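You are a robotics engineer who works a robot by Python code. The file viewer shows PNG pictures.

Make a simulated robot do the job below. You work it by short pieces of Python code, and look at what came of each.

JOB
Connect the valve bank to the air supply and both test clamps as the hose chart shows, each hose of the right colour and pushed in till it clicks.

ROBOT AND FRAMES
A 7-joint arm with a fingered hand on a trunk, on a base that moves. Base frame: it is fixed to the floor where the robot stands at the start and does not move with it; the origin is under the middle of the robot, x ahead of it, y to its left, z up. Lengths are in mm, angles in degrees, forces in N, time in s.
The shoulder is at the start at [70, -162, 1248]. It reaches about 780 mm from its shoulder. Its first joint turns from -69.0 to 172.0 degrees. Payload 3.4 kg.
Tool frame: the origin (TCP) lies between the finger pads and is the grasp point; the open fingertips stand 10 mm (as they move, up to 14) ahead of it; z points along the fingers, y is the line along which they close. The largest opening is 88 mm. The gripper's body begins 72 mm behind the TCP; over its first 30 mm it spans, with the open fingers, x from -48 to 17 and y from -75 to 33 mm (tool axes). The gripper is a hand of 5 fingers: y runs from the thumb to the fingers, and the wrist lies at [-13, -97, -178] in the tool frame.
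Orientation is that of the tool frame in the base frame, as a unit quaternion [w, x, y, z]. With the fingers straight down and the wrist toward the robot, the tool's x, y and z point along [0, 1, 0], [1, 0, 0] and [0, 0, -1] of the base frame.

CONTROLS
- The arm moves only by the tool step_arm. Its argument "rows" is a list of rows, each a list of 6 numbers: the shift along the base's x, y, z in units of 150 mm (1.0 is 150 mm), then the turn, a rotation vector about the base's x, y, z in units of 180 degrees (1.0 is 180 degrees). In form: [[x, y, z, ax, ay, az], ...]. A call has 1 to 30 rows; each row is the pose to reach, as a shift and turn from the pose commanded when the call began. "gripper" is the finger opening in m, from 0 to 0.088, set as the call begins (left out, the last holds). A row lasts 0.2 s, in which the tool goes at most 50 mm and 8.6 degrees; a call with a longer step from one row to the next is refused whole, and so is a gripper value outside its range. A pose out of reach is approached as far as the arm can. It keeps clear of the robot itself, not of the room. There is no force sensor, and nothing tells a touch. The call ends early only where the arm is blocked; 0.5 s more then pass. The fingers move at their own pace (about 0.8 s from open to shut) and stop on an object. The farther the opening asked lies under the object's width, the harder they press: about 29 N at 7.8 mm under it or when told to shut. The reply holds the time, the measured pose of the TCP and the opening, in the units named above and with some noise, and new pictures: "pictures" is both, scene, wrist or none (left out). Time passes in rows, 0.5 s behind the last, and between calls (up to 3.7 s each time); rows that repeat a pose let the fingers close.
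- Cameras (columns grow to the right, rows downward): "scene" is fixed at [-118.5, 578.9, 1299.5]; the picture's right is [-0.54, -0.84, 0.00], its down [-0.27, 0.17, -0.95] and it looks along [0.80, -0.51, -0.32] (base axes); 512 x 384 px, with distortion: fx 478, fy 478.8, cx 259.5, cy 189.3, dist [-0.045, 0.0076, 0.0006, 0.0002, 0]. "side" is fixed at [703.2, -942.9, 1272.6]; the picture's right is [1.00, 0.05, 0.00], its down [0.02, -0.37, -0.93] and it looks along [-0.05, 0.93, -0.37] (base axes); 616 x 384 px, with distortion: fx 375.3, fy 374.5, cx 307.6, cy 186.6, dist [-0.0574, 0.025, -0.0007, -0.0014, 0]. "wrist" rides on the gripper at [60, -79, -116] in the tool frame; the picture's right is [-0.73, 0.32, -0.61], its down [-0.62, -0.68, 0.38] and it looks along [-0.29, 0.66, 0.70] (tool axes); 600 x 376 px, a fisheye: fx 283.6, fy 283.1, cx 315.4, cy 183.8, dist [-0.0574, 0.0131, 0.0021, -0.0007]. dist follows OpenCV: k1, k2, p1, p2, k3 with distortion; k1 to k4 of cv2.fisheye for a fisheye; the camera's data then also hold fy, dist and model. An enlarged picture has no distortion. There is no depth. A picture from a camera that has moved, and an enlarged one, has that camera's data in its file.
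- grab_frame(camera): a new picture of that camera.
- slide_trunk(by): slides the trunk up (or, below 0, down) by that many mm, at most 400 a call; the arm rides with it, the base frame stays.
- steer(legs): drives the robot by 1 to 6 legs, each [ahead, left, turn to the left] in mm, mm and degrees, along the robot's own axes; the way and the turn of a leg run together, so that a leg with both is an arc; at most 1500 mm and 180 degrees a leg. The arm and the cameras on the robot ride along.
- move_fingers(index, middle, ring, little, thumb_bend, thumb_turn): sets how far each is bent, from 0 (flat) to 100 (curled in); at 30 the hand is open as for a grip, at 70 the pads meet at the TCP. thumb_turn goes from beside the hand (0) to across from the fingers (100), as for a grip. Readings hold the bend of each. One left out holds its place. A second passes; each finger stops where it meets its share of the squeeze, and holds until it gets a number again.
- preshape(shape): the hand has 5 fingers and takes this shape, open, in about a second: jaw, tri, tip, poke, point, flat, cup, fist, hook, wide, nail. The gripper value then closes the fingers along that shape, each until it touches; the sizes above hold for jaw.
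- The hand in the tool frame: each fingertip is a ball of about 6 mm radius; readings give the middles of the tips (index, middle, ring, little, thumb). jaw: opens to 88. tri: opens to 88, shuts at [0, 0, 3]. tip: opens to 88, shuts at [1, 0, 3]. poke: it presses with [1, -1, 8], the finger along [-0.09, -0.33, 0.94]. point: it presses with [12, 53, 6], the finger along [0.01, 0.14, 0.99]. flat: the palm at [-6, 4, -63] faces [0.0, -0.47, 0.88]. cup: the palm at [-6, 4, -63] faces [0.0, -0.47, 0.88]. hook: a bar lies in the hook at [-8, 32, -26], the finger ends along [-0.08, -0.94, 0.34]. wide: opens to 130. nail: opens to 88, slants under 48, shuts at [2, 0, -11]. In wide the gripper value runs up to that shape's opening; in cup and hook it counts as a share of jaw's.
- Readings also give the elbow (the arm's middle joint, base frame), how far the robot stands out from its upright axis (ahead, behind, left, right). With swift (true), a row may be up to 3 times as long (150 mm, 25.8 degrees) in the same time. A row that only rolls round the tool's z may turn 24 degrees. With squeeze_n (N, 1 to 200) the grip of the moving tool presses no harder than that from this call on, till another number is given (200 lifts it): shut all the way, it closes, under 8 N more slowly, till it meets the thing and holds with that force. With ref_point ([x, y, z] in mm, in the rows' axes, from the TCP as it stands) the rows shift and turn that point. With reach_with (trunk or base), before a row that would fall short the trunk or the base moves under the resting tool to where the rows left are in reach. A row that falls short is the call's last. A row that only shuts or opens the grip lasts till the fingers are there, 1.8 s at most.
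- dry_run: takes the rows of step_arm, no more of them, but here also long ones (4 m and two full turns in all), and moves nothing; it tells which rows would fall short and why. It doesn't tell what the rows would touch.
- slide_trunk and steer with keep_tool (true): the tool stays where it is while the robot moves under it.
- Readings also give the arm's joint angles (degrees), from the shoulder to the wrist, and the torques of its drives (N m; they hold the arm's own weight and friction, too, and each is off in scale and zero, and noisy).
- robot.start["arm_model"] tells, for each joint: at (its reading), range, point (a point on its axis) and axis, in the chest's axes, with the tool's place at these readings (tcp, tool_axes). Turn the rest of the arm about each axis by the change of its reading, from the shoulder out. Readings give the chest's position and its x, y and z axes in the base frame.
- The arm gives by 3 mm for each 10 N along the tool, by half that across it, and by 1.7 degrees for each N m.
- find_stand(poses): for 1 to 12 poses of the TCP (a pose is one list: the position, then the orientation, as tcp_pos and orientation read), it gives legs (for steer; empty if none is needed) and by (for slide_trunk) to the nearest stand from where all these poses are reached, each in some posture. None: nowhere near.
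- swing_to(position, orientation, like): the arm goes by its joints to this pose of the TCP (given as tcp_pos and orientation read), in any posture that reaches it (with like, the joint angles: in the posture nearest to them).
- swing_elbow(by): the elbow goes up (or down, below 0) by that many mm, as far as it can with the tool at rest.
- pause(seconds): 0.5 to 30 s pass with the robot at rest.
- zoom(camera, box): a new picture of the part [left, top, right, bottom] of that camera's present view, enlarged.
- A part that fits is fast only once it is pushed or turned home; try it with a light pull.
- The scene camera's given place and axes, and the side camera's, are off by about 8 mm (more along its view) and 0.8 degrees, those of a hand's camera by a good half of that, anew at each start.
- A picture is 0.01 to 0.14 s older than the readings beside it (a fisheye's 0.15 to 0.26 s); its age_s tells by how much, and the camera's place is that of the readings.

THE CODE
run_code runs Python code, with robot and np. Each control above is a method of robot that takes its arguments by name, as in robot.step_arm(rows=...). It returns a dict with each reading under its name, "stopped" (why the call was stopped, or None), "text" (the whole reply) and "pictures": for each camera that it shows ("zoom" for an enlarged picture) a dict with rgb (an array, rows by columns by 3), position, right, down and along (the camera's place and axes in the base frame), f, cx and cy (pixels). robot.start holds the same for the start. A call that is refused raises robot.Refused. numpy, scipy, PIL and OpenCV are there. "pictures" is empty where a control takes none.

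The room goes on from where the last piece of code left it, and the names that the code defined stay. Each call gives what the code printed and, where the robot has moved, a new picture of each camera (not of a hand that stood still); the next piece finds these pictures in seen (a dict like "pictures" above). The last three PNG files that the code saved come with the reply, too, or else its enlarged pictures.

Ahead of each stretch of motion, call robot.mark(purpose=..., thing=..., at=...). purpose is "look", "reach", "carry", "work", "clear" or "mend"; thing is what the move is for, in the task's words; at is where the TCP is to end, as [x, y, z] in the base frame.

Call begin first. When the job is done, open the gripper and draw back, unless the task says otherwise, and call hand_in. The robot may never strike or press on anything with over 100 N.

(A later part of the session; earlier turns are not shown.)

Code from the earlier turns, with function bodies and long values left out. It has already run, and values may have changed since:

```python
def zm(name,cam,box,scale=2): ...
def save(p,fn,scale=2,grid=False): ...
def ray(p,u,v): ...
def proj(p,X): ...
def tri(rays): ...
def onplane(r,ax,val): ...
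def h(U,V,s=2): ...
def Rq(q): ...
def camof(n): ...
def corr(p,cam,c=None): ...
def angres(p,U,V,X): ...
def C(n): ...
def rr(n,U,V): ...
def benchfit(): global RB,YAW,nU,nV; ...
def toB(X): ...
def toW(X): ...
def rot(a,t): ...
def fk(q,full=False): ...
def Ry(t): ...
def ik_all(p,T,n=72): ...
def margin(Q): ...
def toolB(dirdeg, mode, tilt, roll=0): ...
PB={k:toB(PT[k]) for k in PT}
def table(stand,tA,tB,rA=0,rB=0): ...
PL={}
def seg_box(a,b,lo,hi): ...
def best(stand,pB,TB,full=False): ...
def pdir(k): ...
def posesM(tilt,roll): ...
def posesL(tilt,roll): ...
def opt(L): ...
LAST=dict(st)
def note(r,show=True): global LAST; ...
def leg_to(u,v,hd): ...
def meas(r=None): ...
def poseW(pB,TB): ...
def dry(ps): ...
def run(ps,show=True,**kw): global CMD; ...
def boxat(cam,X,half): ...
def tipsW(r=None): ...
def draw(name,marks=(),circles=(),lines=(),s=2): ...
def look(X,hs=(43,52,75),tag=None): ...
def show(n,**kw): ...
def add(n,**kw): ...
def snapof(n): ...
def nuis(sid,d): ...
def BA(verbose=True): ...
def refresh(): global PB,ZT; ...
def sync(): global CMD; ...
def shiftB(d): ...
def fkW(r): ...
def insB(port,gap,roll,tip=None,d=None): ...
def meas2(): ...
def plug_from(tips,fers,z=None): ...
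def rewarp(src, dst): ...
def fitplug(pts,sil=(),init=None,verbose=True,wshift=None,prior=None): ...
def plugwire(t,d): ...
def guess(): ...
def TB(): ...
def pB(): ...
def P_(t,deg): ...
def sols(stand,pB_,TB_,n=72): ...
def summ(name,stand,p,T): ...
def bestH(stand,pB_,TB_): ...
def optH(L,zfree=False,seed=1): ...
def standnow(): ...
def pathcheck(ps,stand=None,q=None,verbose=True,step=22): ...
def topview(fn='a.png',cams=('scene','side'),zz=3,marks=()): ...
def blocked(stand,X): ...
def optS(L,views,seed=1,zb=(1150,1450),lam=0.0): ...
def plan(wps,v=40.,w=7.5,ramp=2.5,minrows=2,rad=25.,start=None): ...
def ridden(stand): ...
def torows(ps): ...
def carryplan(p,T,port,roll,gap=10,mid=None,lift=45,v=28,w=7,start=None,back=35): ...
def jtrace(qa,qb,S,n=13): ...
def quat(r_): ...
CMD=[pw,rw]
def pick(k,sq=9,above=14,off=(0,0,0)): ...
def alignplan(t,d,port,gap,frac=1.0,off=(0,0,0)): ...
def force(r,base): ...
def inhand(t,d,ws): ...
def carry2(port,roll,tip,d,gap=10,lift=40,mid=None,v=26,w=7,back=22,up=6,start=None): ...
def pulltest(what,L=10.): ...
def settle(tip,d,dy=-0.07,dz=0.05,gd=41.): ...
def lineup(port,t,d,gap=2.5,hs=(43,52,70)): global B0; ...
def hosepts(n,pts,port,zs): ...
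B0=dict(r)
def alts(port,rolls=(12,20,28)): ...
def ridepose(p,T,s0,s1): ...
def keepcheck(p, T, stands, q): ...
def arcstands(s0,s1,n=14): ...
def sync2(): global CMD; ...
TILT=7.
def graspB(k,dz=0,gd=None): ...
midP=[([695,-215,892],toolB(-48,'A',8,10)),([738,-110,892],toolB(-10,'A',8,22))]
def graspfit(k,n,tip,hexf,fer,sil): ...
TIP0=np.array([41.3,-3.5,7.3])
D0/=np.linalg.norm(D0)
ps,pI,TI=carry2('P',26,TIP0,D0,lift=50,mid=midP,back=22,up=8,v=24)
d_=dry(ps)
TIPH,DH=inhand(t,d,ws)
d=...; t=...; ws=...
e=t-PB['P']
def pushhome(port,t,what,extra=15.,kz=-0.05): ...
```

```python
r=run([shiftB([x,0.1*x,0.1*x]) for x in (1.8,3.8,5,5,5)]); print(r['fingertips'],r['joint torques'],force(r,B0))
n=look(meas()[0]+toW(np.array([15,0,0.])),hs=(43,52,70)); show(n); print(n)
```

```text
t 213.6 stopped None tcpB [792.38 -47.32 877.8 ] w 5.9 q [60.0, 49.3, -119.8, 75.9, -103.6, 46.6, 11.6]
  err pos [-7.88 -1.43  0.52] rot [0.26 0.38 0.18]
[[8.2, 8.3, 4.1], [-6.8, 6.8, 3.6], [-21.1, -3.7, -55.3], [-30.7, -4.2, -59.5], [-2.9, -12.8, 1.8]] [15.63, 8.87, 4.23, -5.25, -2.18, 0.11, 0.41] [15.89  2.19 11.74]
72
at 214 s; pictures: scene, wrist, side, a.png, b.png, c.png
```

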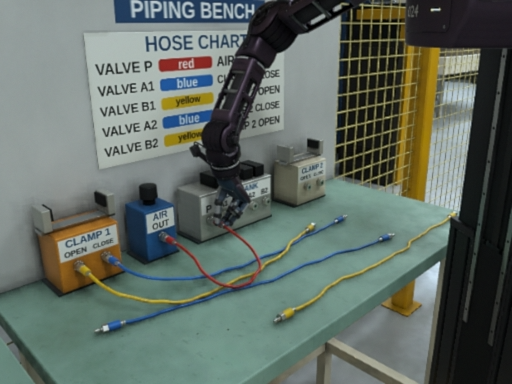

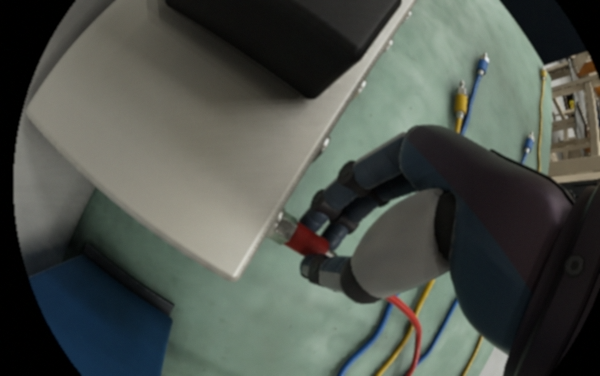

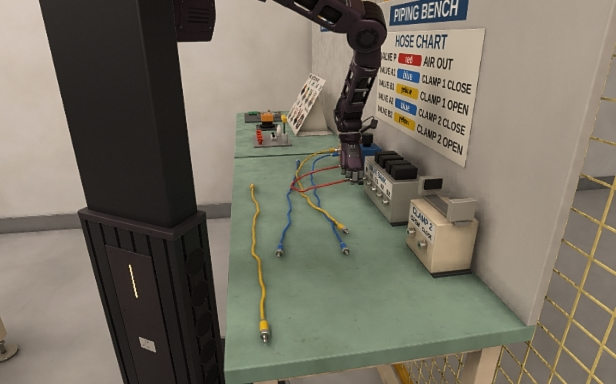

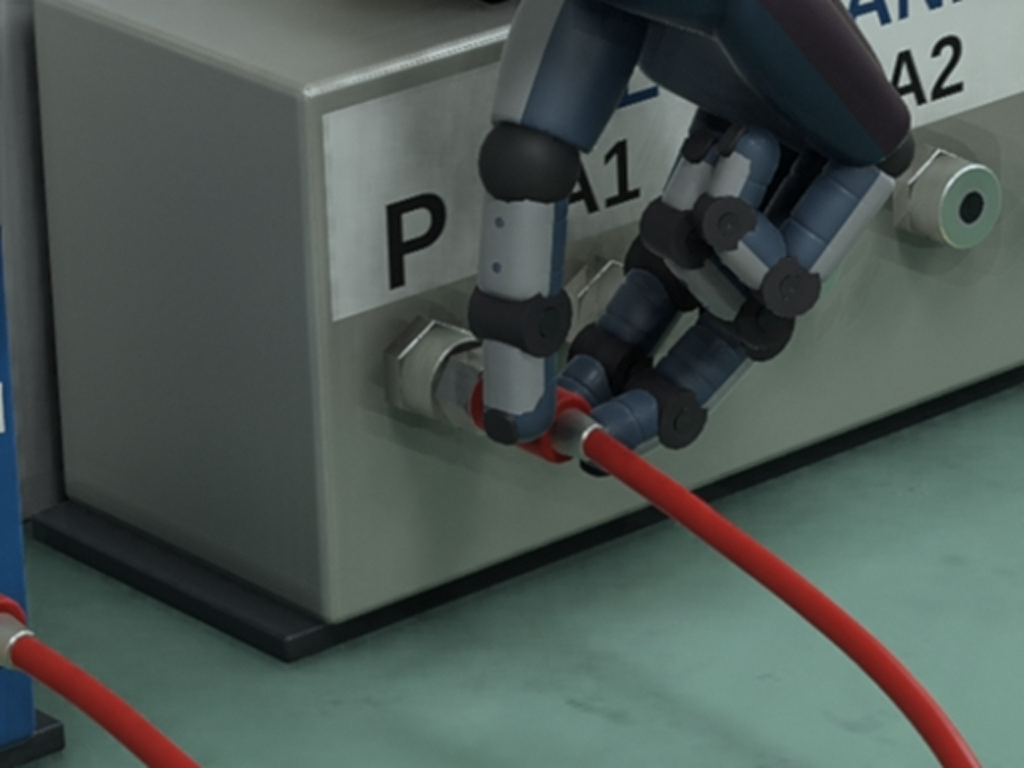

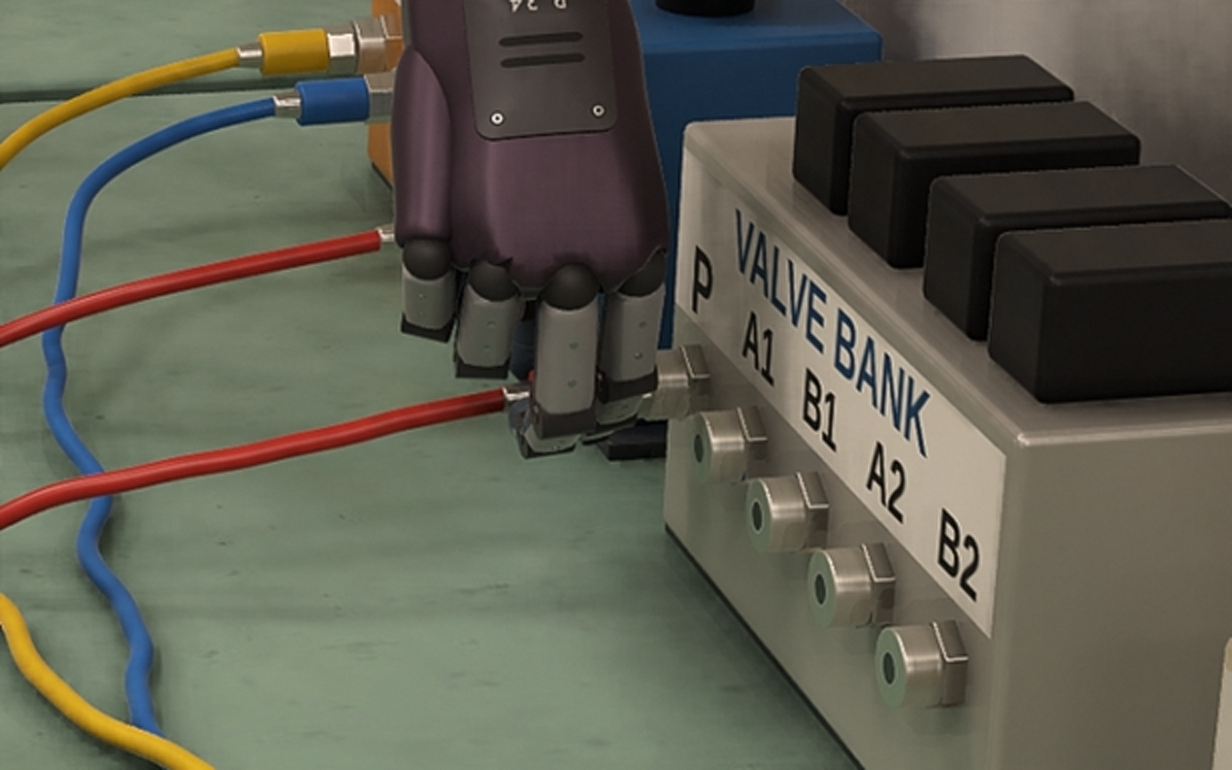

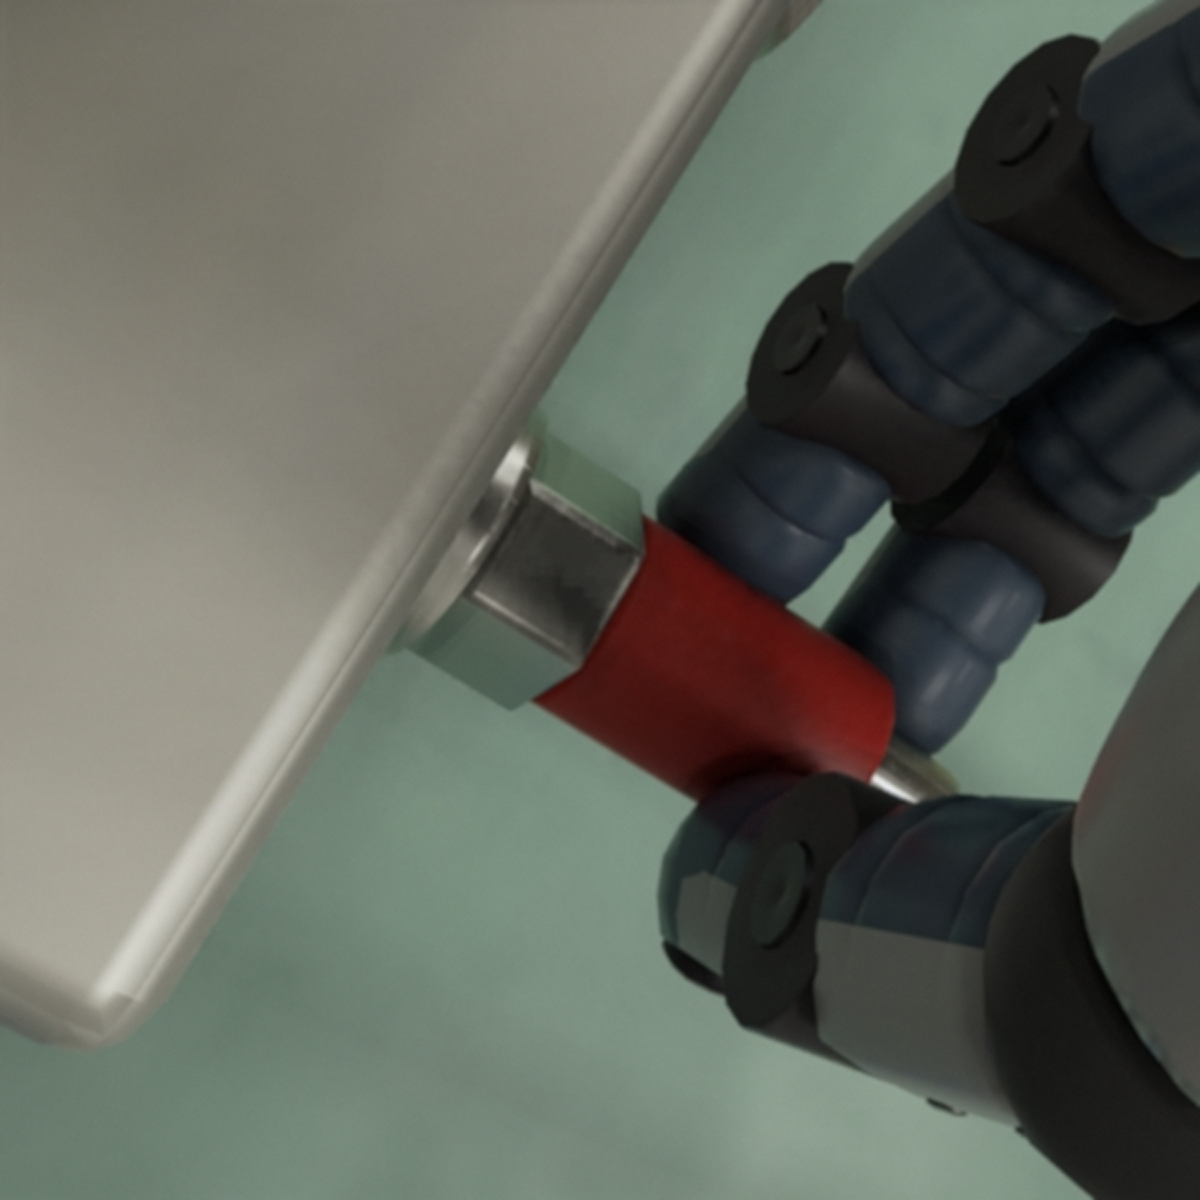

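```python
def pulltest(what,L=10.,kz=0.):
    robot.mark(purpose='work',thing='light pull on '+what,at=[float(x) for x in CMD[0]+toW(np.array([-L,0,0.]))])
    r=run([shiftB([-x*L,0,kz*x*L]) for x in (.3,.65,.9,1,1,1)]); print(r['fingertips'],r['joint torques'],force(r,B0)); return r
r=pulltest('the red hose at VALVE P',L=15)
n=look(meas()[0]+toW(np.array([15,0,0.])),hs=(43,52,70)); show(n); print(n)
topview('a.png')
```

```text
t 214.9 stopped None tcpB [787.24 -47.4  878.3 ] w 5.9 q [60.4, 49.5, -120.1, 78.8, -106.8, 47.5, 16.0]
  err pos [ 1.98 -1.51  1.02] rot [ 0.17 -0.28  0.03]
[[8.1, 9.1, 4.2], [-6.8, 5.1, 3.8], [-21.1, -3.7, -55.3], [-30.7, -4.2, -59.5], [0.6, -12.3, 1.6]] [8.57, 0.72, 3.81, 2.09, 0.58, -0.35, -0.13] [-4.2   0.69 -3.02]
73
at 215 s; pictures: scene, wrist, side, b.png, c.png, a.png
```

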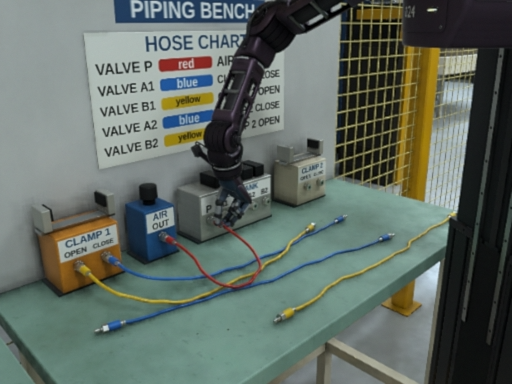

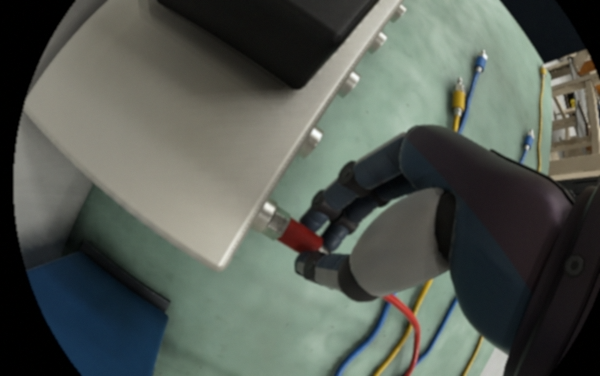

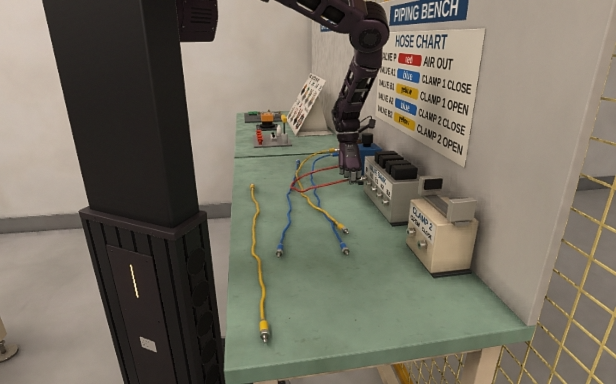

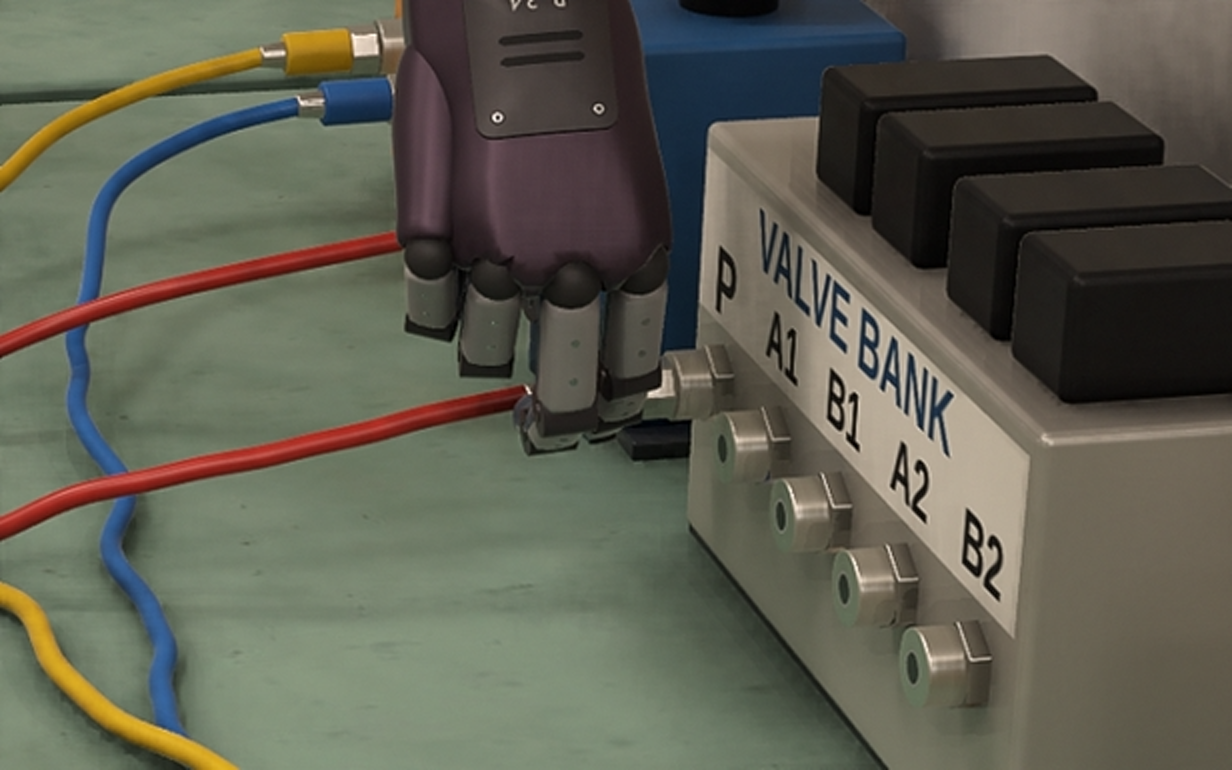

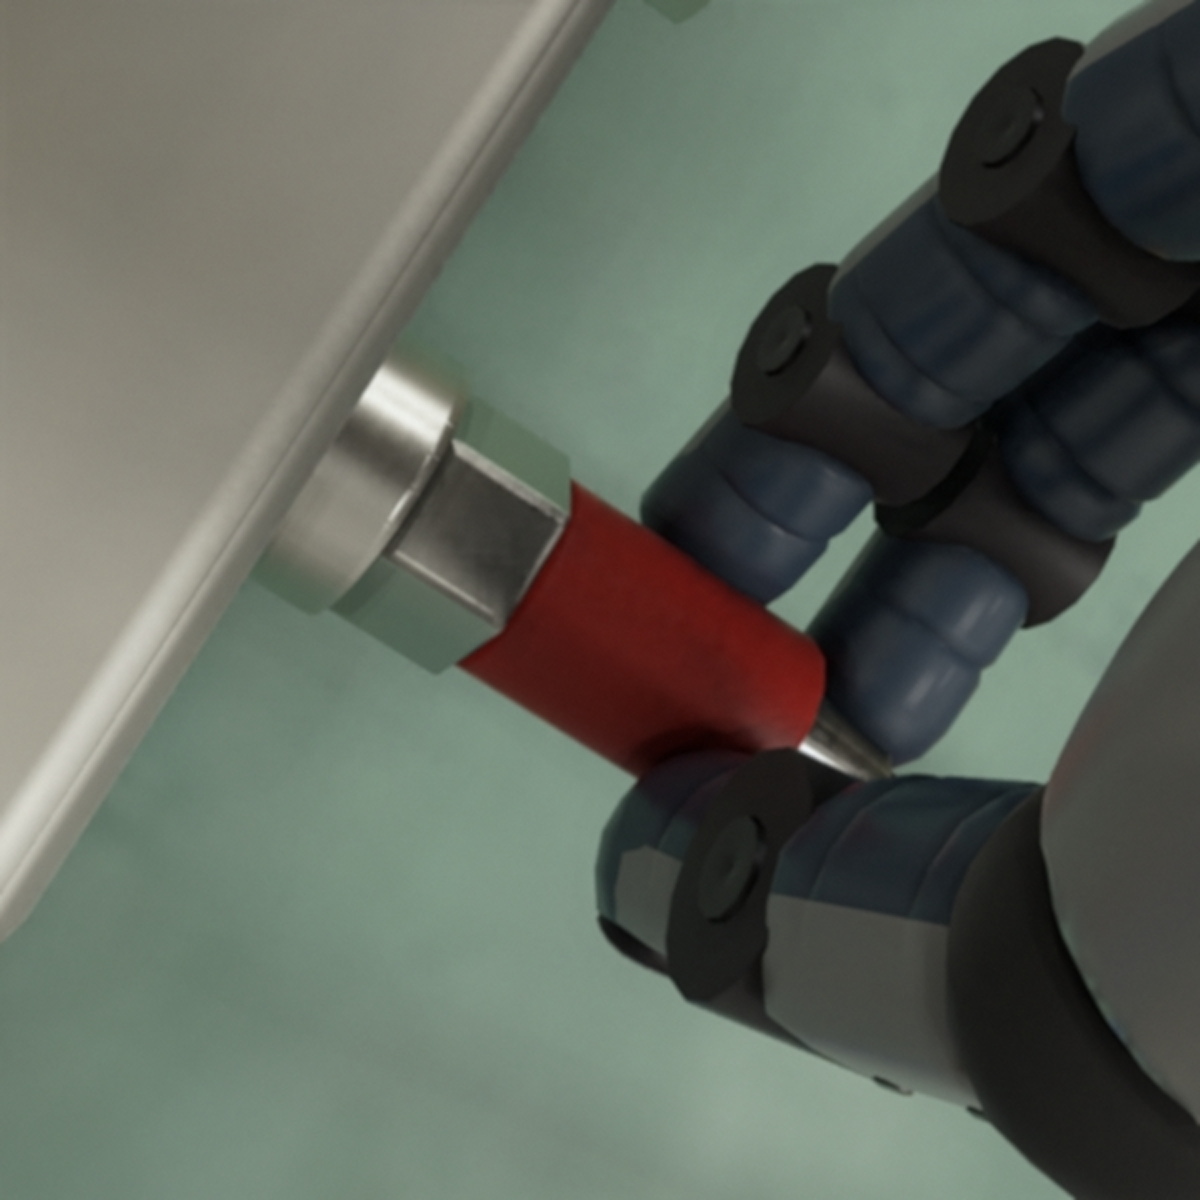

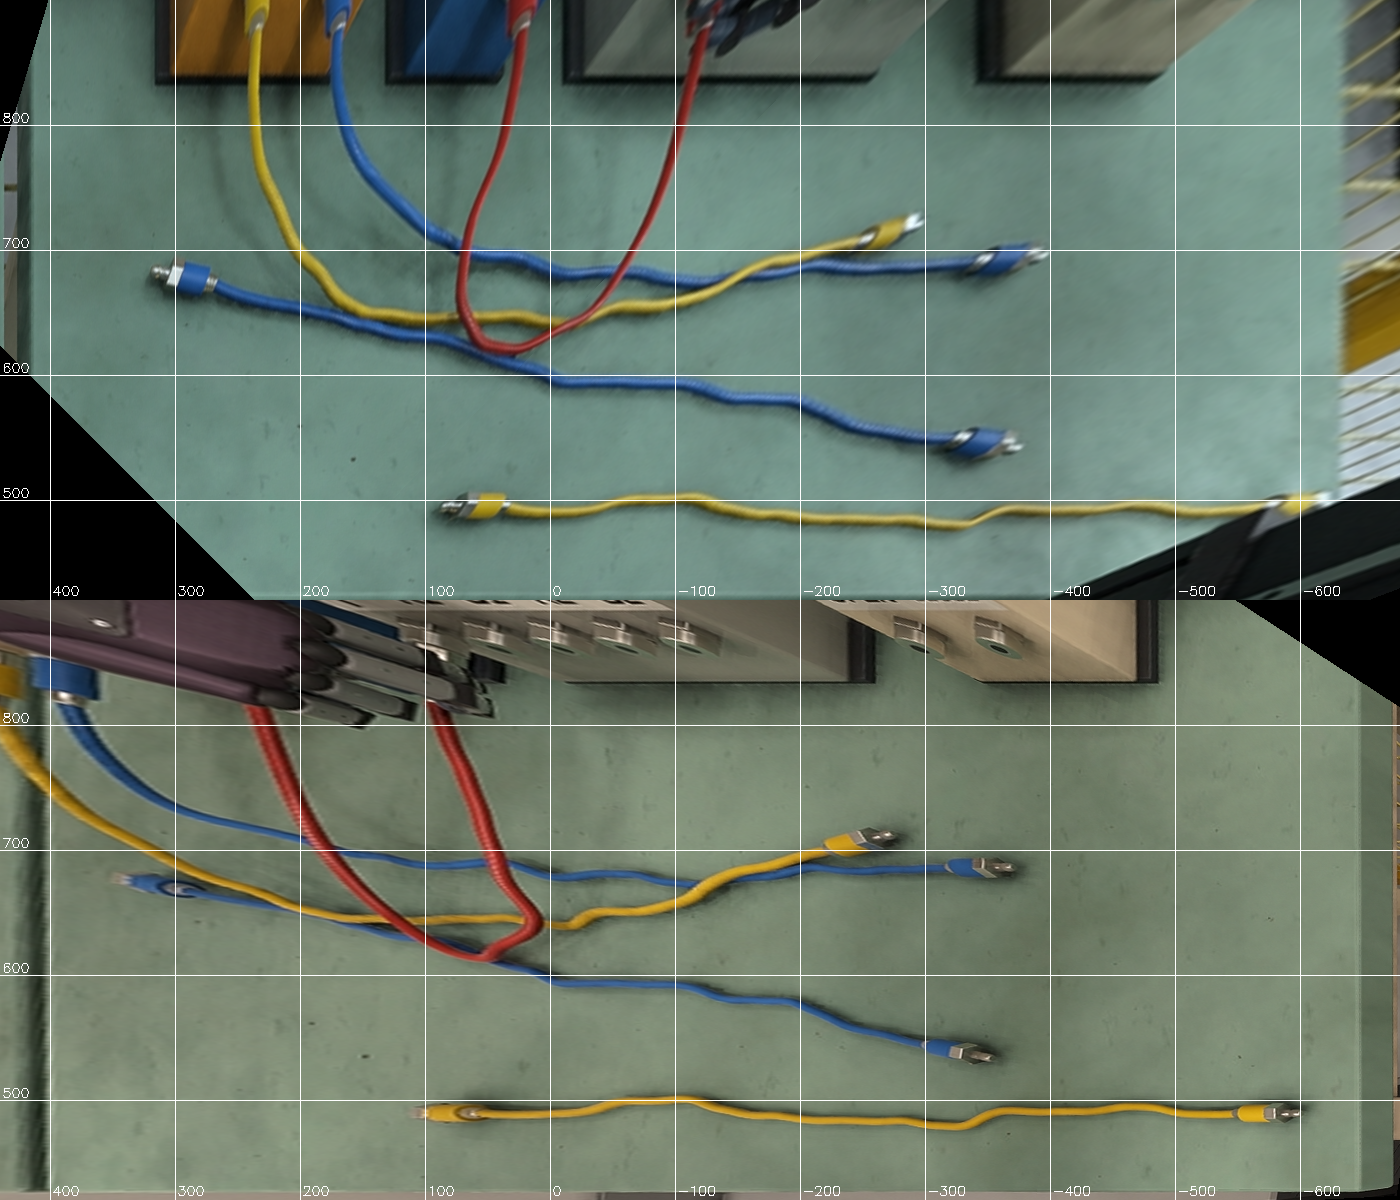

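```python
import inspect, time
topview('a.png')
print(PL); print(PB); print(pB(), TB()); print(LAST['text'][:1500])
```

```text
{'BaL': (array([675.45, 322.49, 829.54]), array([ 0.21,  0.98, -0.01])), 'BbL': (array([765.01, 213.88, 830.29]), array([0.06, 1.  , 0.01])), 'Y2L': (array([645.49,  42.38, 829.45]), array([-0.29,  0.96, -0.  ])), 'RL': (array([603.65, 126.18, 826.75]), array([-0.06,  0.99, -0.11])), 'Y1L': (array([489.88,  93.09, 829.07]), array([ 0.02,  1.  , -0.01])), 'Y1R': (array([ 489.27, -605.87,  828.61]), array([ 0.01, -1.  , -0.  ])), 'BaR': (array([ 533.35, -361.59,  828.65]), array([-0.19, -0.98, -0.01])), 'RR': (array([ 597.7, -294.2,  829.6]), array([-0.05, -1.  ,  0.  ])), 'BbR': (array([ 685.24, -381.93,  829.91]), array([ 0.01, -1.  ,  0.01])), 'Y2R': (array([ 710.44, -284.34,  828.94]), array([ 0.26, -0.96, -0.02]))}
{'C1O': array([816.59, 273.37, 876.2 ]), 'C1C': array([816.54, 217.34, 876.23]), 'AIR': array([816.21,  85.71, 876.25]), 'P': array([816.31, -44.02, 876.27]), 'A1': array([816.11, -89.04, 876.25]), 'B1': array([ 816.3 , -133.97,  876.25]), 'A2': array([ 816.53, -178.91,  876.23]), 'B2': array([ 816.48, -223.94,  876.26]), 'C2O': array([ 816.5 , -385.86,  876.28]), 'C2C': array([ 816.48, -441.63,  876.24]), 'c1TL': array([830.05, 303.71, 933.02]), 'c1BR': array([830.24, 186.89, 891.19]), 'c1BL': array([830.  , 303.71, 891.21]), 'aTL': array([830.12, 119.07, 933.15]), 'aTR': array([830.11,  51.93, 933.17]), 'aBR': array([830.19,  51.91, 891.12]), 'aBL': array([830.1 , 119.05, 891.07]), 'vTL': array([830.08, -23.54, 933.18]), 'vTR': array([ 830.27, -245.05,  933.07]), 'vBR': array([ 830.31, -245.04,  891.24]), 'vBL': array([830.03, -23.62, 891.09]), 'c2TL': array([ 830.26, -355.66,  933.02]), 'c2TR': array([ 830.3 , -472.38,  933.03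]), 'c2BR': array([ 830.3 , -472.39,  891.16]), 'c2BL': array([ 830.21, -355.61,  891.18]), 'Y1Rt': array([ 489.27, -605.87,  828.61]), 'BaRt': array([ 533.35, -361.59,  828.65]), 'RRt': array([ 612.02, -392.12,  828.93]), 'BbRt': array([ 670.42, -474.69,  828.94]), 'Y2Rt': array([ 724.32, -606.17,  829.44]), 'sp1': array([535.71, 155.32, 820.9 ]), 'sp2': array([562.27, 198.35, 820.86]), 'sp4': array([ 535.21, -547.94,  820.77]), 'sp5': array([ 646.49, -572.64,  820.83]), 'BaLt': array([675.45, 322.49, 829.54]), 'BbLt': array([765.53, 213.41, 829.28]), 'Y2Lt': array([698.39,  88.01, 829.4 ]), 'RLt': array([603.59, 126.13, 826.56]), 'Y1Lt': array([489.88,  93.09, 829.07])}
[785.26 -45.89 877.28] [[ 1.   -0.05  0.08]
 [-0.07 -0.9   0.43]
 [ 0.05 -0.44 -0.9 ]]
time_s: 214.9
tcp_pos: [778.6, 125.6, 878.3]
orientation: [-0.227, 0.971, 0.077, 0.011]
width: 5.9
shape: tri
bend: [67.0, 70.0, 100.0, 100.0, 65.0, 100.0]
fingertips: [[8.1, 9.1, 4.2], [-6.8, 5.1, 3.8], [-21.1, -3.7, -55.3], [-30.7, -4.2, -59.5], [0.6, -12.3, 1.6]]
joint angles: [60.4, 49.5, -120.1, 78.8, -106.8, 47.5, 16.0]
joint torques: [8.57, 0.72, 3.81, 2.09, 0.58, -0.35, -0.13]
elbow: [786.3, -13.0, 1297.0]
joints allow a turn about the tool's z of: [260.0, -60.0]
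trunk travel left (down, up): [-903.0, 37.0]
robot x, y, heading: [338.3, -126.7, 70.4]
stands out: [446.0, 261.0, 261.0, 456.0]
chest position: [346.3, -125.0, 1416.5]
chest axes: [[0.3335, 0.9427, -0.0009], [-0.9427, 0.3335, 0.0029], [0.003, -0.0002, 1.0]]
at 215 s; pictures: a.png
```

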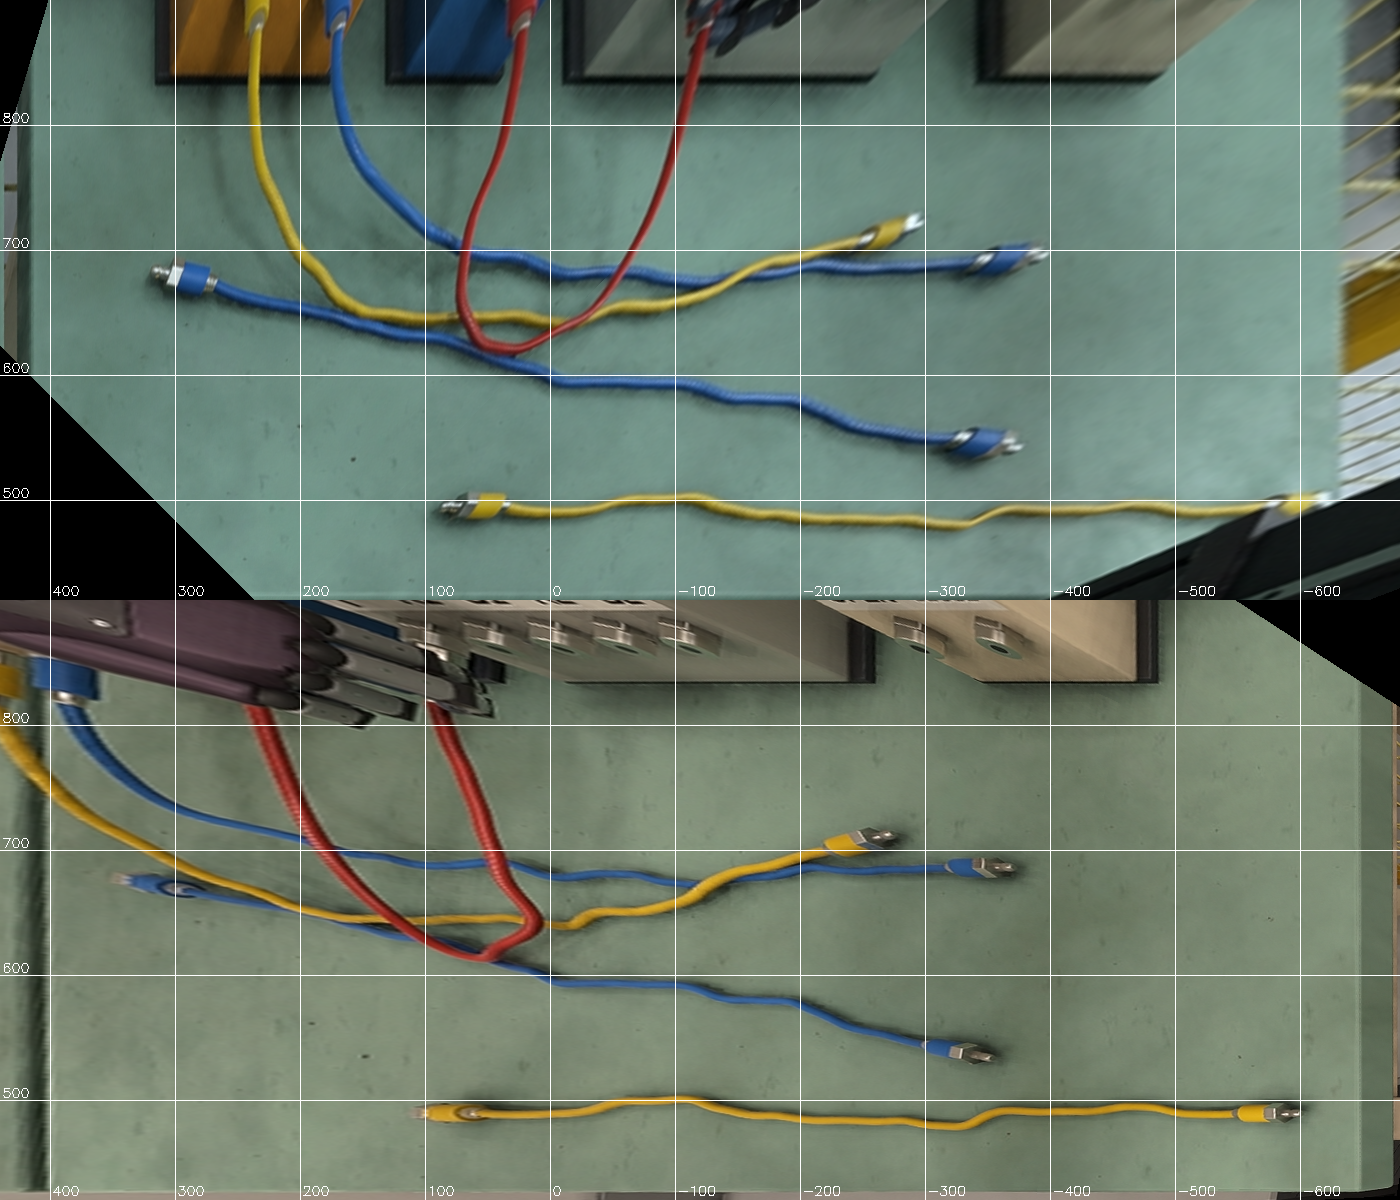

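```python
k='BbR'
pg,Tg=graspB(k,gd=43.5); pg=pg+[1.0,0,0]; print(pg,Tg,TIP0,D0)
p0,T0=pB(),TB()
pre=[shiftB([1,0,0]),shiftB([2,0,0])]
ap=pre+plan([poseW(p0+[-6,-12,30],T0),poseW([735,-215,905],toolB(-48,'A',TILT,10)),poseW(pg+[0,0,34],Tg),poseW(pg,Tg)],v=30,w=7,start=list(pre[-1]),ramp=2.5)
ap+=ap[-1:]*2
mid=[([692,-295,880],toolB(-62,'A',TILT,6)),([705,-215,890],toolB(-32,'A',TILT,14)),([732,-125,890],toolB(-8,'A',TILT,23))]
cs,pI,TI=carry2('A1',26,TIP0,D0,lift=36,mid=mid,back=22,up=8,v=24,start=(pg,Tg))
print(len(ap),len(cs),pI)
al=ap+cs
dry(al[1::2][:30]); pathcheck(al,verbose=2);
for p,q in ap: print(np.round(toB(p)),end=' ')
```

```text
[ 684.64 -338.46  830.54] [[ 0.01 -1.    0.  ]
 [-0.99 -0.01 -0.12]
 [ 0.12  0.   -0.99]] [41.3 -3.5  7.3] [ 0.99 -0.05  0.12]
22 22 [764.11 -91.3  877.69]
dry 22 every row is in reach
fingertips at the last pose, as now bent (base frame): [[775.0, 72.0, 871.0], [760.0, 73.0, 871.0], [743.0, 54.0, 927.0], [733.0, 52.0, 930.0], [764.0, 89.0, 881.0]]
path margin 25.7
1 [  56.   50. -113.   79. -109.   51.   15.] 36 [ 765. -195. 1287.]
2 [  56.   50. -113.   78. -109.   51.   14.] 34 [ 765. -195. 1287.]
3 [  57.   51. -113.   80. -110.   51.   15.] 32 [ 767. -198. 1291.]
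4 [  59.   54. -114.   86. -111.   53.   18.] 28 [ 772. -208. 1302.]
5 [  60.   57. -116.   90. -110.   55.   24.] 26 [ 776. -221. 1311.]
6 [  60.   59. -116.   92. -109.   55.   29.] 26 [ 777. -230. 1313.]
7 [  59.   60. -116.   93. -107.   56.   33.] 25 [ 777. -238. 1314.]
8 [  58.   62. -117.   94. -105.   56.   37.] 25 [ 777. -247. 1316.]
9 [  57.   63. -117.   94. -102.   56.   41.] 25 [ 777. -255. 1317.]
10 [  56.   65. -118.   94.  -99.   55.   44.] 26 [ 776. -264. 1319.]
11 [  55.   66. -118.   94.  -96.   54.   46.] 27 [ 775. -273. 1320.]
12 [  53.   67. -118.   93.  -92.   52.   47.] 29 [ 773. -283. 1320.]
13 [  50.   69. -117.   91.  -87.   50.   46.] 30 [ 771. -292. 1319.]
14 [  46.   70. -116.   89.  -81.   47.   44.] 31 [ 768. -302. 1317.]
15 [  42.   71. -115.   86.  -74.   44.   41.] 32 [ 764. -311. 1314.]
16 [  37.   71. -112.   83.  -66.   43.   37.] 35 [ 760. -319. 1310.]
17 [  31.   71. -110.   79.  -57.   42.   31.] 37 [ 755. -327. 1304.]
18 [  25.   68. -107.   72.  -46.   42.   24.] 39 [ 746. -330. 1287.]
19 [  23.   65. -106.   67.  -42.   43.   21.] 38 [ 739. -323. 1270.]
20 [  22.   64. -106.   65.  -41.   43.   20.] 38 [ 737. -320. 1264.]
21 [  22.   64. -106.   65.  -41.   43.   20.] 38 [ 737. -320. 1264.]
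22 [  22.   64. -106.   65.  -41.   43.   20.] 38 [ 737. -320. 1264.]
23 [  23.   65. -106.   66.  -42.   43.   21.] 38 [ 739. -322. 1268.]
24 [  23.   66. -106.   69.  -44.   42.   22.] 39 [ 742. -326. 1276.]
25 [  24.   67. -107.   71.  -45.   42.   23.] 39 [ 744. -328. 1282.]
26 [  27.   71. -108.   76.  -50.   41.   27.] 39 [ 750. -333. 1298.]
27 [  31.   72. -109.   82.  -61.   41.   34.] 38 [ 754. -330. 1305.]
28 [  34.   72. -111.   86.  -71.   41.   39.] 36 [ 757. -326. 1309.]
29 [  36.   71. -112.   89.  -81.   42.   44.] 35 [ 760. -321. 1310.]
30 [  39.   71. -113.   92.  -89.   44.   48.] 34 [ 762. -315. 1311.]
31 [  41.   70. -114.   95.  -96.   46.   51.] 33 [ 763. -308. 1310.]
32 [  43.   69. -114.   97. -103.   49.   52.] 32 [ 765. -301. 1309.]
33 [  45.   67. -114.   99. -108.   51.   53.] 30 [ 766. -293. 1307.]
34 [  46.   66. -114.  101. -113.   53.   53.] 28 [ 767. -285. 1305.]
35 [  47.   65. -114.  102. -117.   55.   51.] 26 [ 768. -277. 1302.]
36 [  54.   62. -122.  102. -119.   53.   51.] 25 [ 773. -256. 1306.]
37 [  55.   60. -122.  101. -122.   54.   48.] 25 [ 773. -248. 1305.]
38 [  56.   59. -121.  100. -124.   54.   44.] 26 [ 773. -240. 1303.]
39 [  57.   57. -121.   99. -125.   53.   40.] 26 [ 773. -231. 1302.]
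40 [  53.   57. -114.   95. -125.   54.   33.] 27 [ 769. -234. 1293.]
41 [  53.   57. -114.   91. -122.   51.   28.] 30 [ 768. -230. 1292.]
42 [  53.   56. -114.   90. -121.   51.   27.] 30 [ 768. -229. 1291.]
43 [  53.   56. -114.   90. -121.   51.   27.] 30 [ 768. -229. 1291.]
44 [  53.   56. -114.   90. -121.   51.   27.] 30 [ 768. -229. 1291.]
[786. -46. 877.] [787. -46. 877.] [786. -48. 882.] [782. -55. 897.] [774. -78. 906.] [768. -99. 907.] [ 762. -120.  906.] [ 756. -141.  906.] [ 750. -162.  906.] [ 744. -183.  905.] [ 738. -204.  904.] [ 731. -224.  900.] [ 723. -244.  895.] [ 715. -263.  889.] [ 708. -282.  883.] [ 700. -301.  877.] [ 692. -320.  869.] [ 685. -338.  853.] [ 685. -338.  836.] [ 685. -338.  831.] [ 685. -338.  831.] [ 685. -338.  831.]
at 215 s; pictures: scene, wrist, side
```

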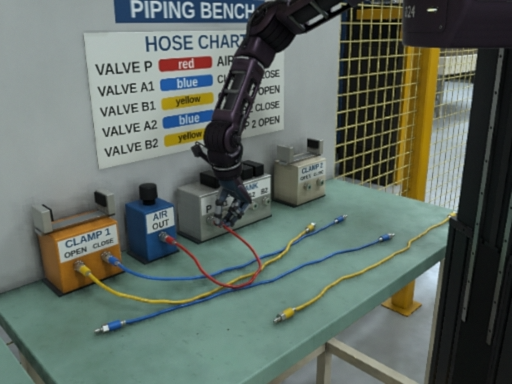

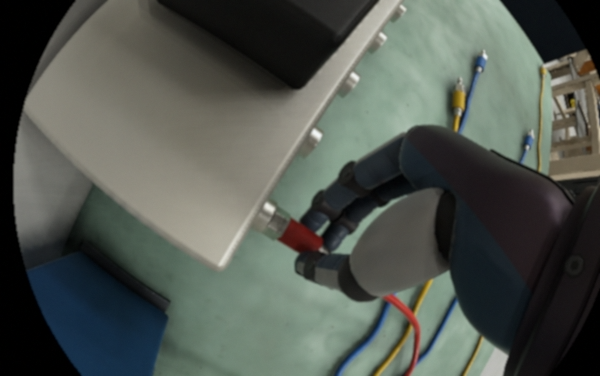

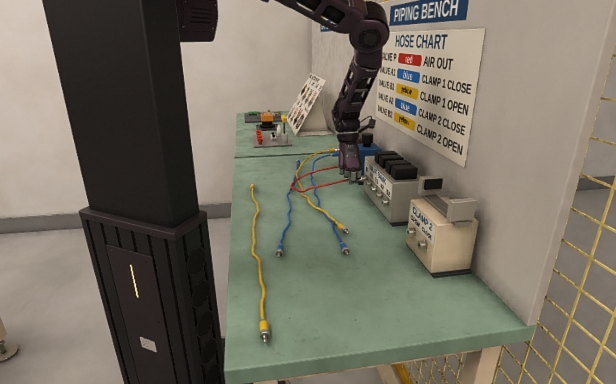

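```python
robot.mark(purpose='clear',thing='red hose plug in valve P',at=[float(x) for x in pre[-1][0]])
r=run(pre[-1:],gripper=0.028); print(r['fingertips'])
robot.mark(purpose='reach',thing='free end of the blue hose from clamp 1 CLOSE',at=[float(x) for x in ap[-1][0]])
r=run(ap[2:]); print(r['fingertips'])
n=look(toW(PL[k][0]-25*PL[k][1])); show(n,lines=plugwire(*PL[k])); print(n)
```

```text
t 215.6 stopped None tcpB [785.68 -46.13 877.3 ] w 19.8 q [60.2, 49.4, -120.0, 78.5, -106.4, 47.3, 15.5]
  err pos [-1.58 -0.24  0.02] rot [ 0.19 -0.09  0.19]
[[7.6, 16.6, 3.9], [-6.9, 17.4, 2.8], [-20.9, -6.5, -48.2], [-29.5, -6.7, -53.2], [-0.8, -18.1, 2.3]]
t 220.0 stopped None tcpB [ 683.61 -339.32  830.9 ] w 28.9 q [23.4, 63.9, -108.2, 64.9, -39.9, 42.6, 18.9]
  err pos [-1.03 -0.87  0.36] rot [ 0.07  0.08 -0.06]
[[8.2, 19.9, 3.0], [-8.5, 19.1, 2.8], [-20.5, -6.2, -47.1], [-29.7, -7.1, -51.8], [0.3, -21.3, 2.0]]
74
at 220 s; pictures: scene, wrist, side, a.png, b.png, c.png
```

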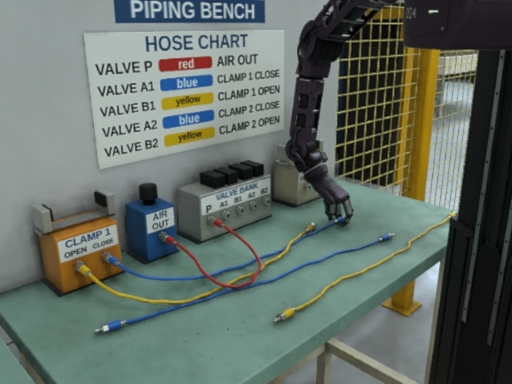

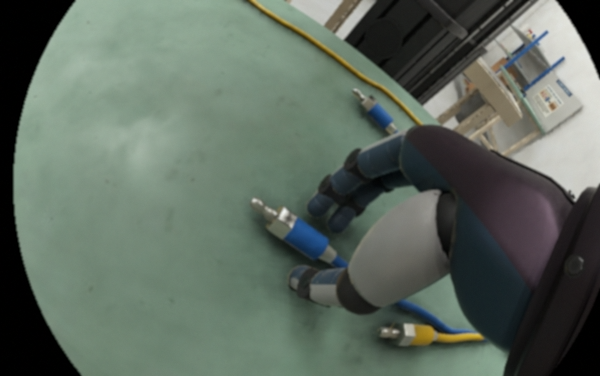

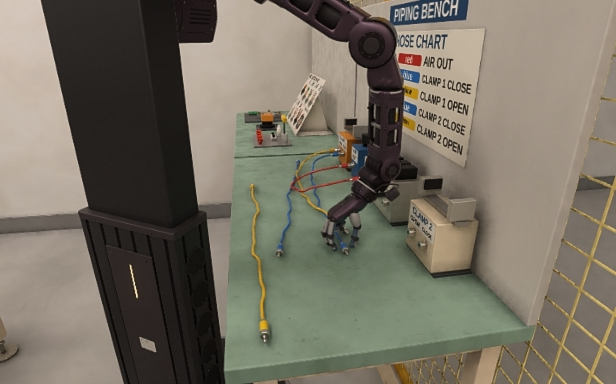

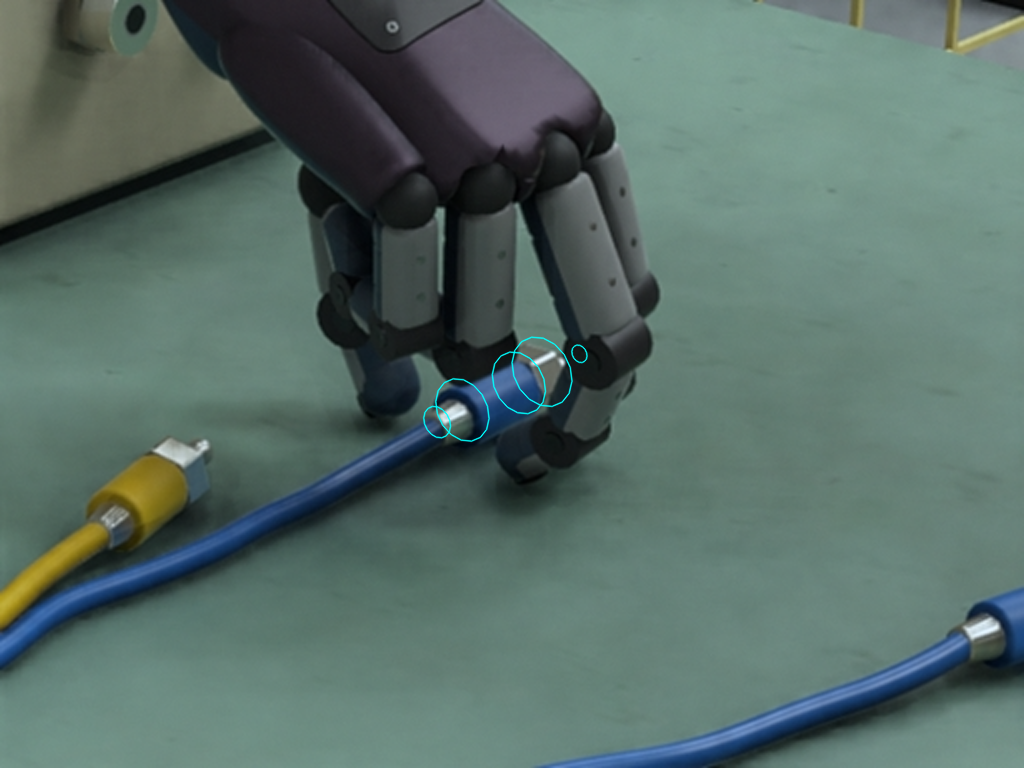

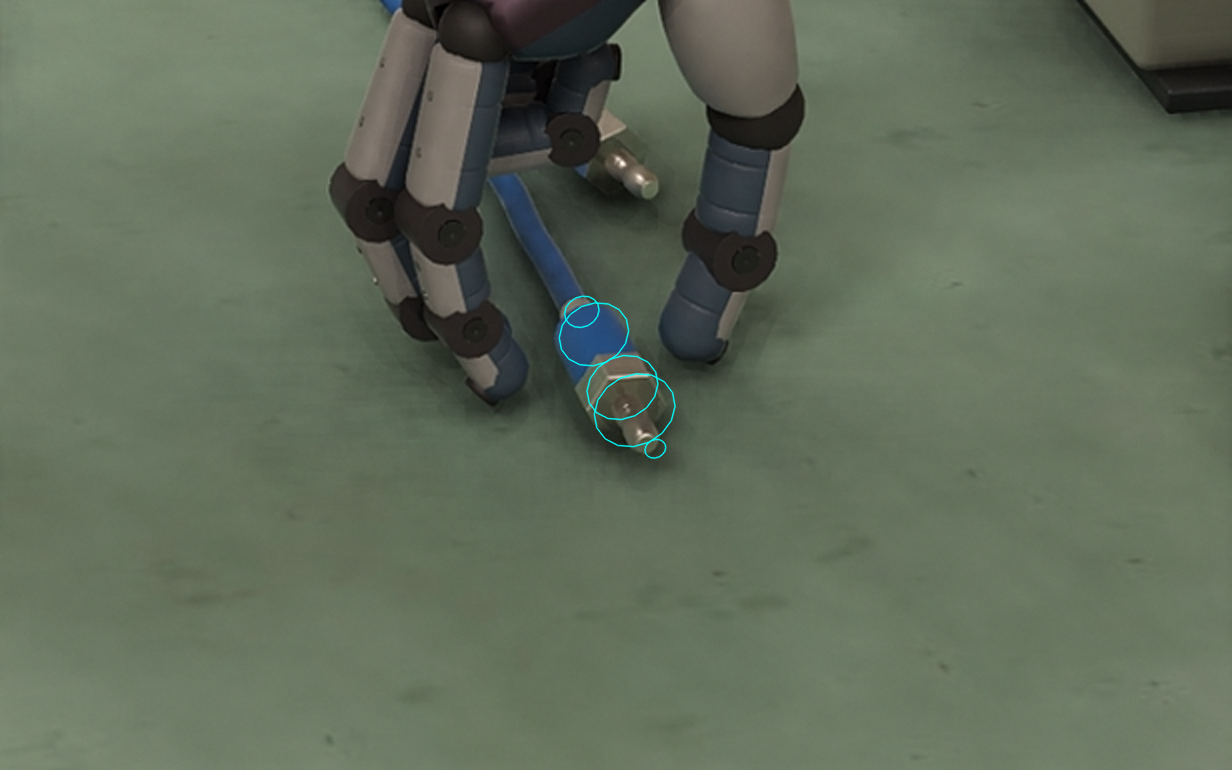

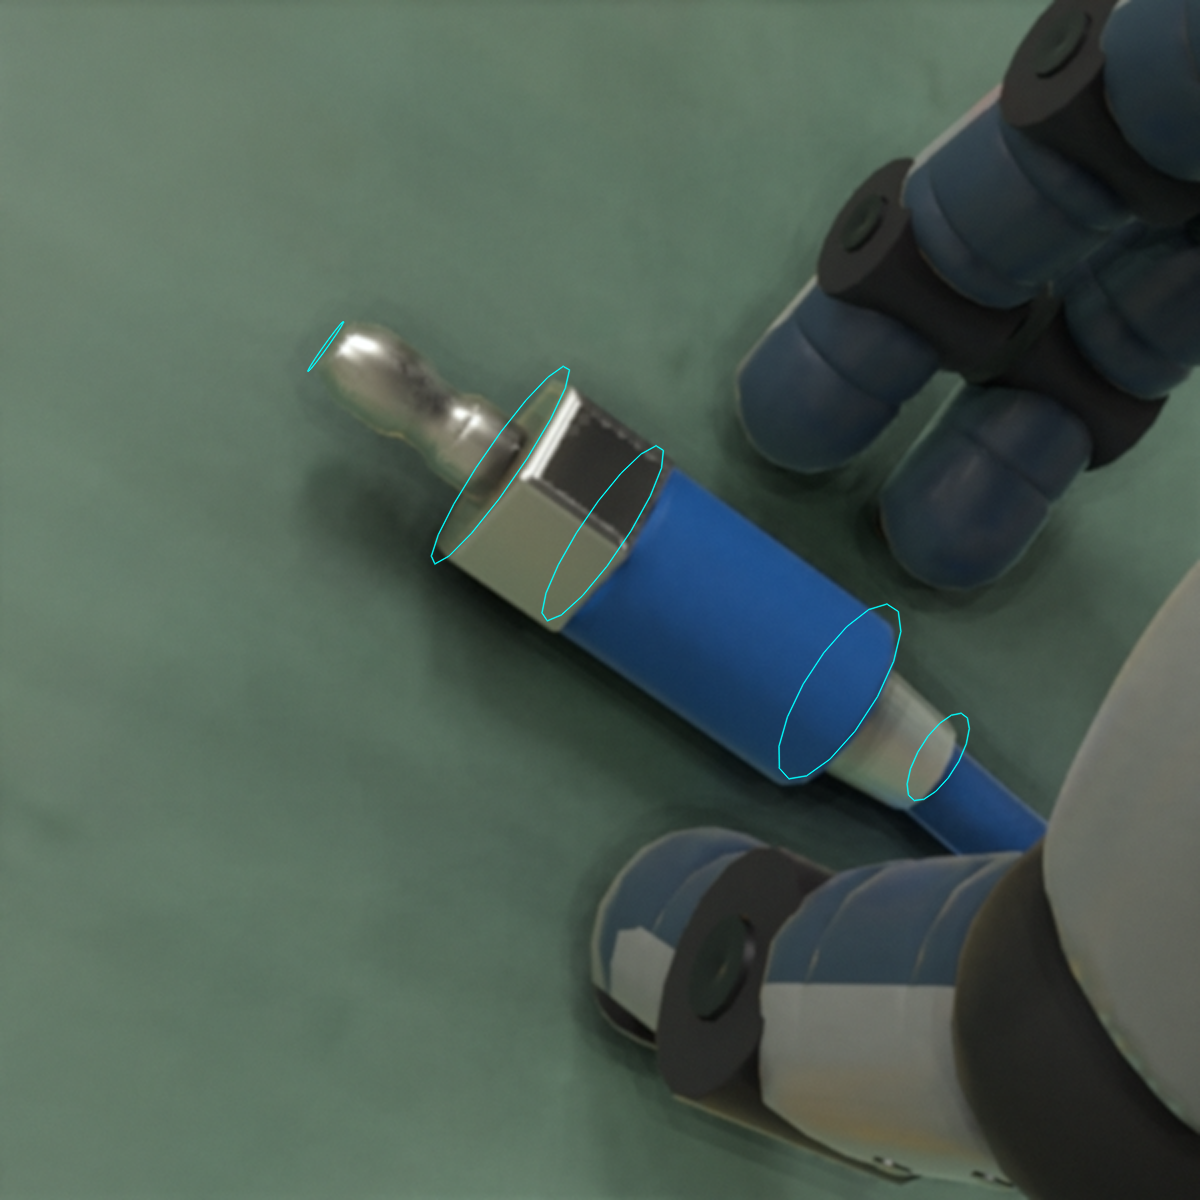

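```python
graspfit('BbR',74,(333,350),(505,470),(930,777),[(700,488),(860,606),(590,650),(760,771)])
```

```text
tip [ 684.8  -381.9   830.18] yaw,pitch [-90.18   1.39] wshift [ 0.13 -0.7   1.3 ] sd [0.24 0.29 0.26 0.29 0.37] maxres 2.4
GD 40.8 axis at TCP [ 0.   -1.83  2.09] dir [1.   0.02 0.1 ]
at 220 s; pictures: none, as the robot has not moved
```

```python
r=run([shiftB([0,0,0])],gripper=0.0,squeeze_n=9); print(r['fingertips'],r['bend'])
n=look(toW(PL[k][0]-25*PL[k][1])); show(n,lines=plugwire(*PL[k])); print(n)
```

```text
t 221.3 stopped None tcpB [ 681.47 -340.18  831.  ] w 9.8 q [23.3, 63.9, -108.2, 64.8, -39.8, 42.7, 18.8]
  err pos [-3.17 -1.72  0.46] rot [ 0.14 -0.01 -0.05]
[[7.7, 9.8, 4.1], [-7.2, 7.3, 2.9], [-20.5, -6.2, -47.1], [-29.7, -7.1, -51.8], [-0.9, -16.8, 2.1]] [66.0, 70.0, 95.0, 96.0, 62.0, 100.0]
75
at 221 s; pictures: scene, wrist, side, a.png, b.png, c.png
```

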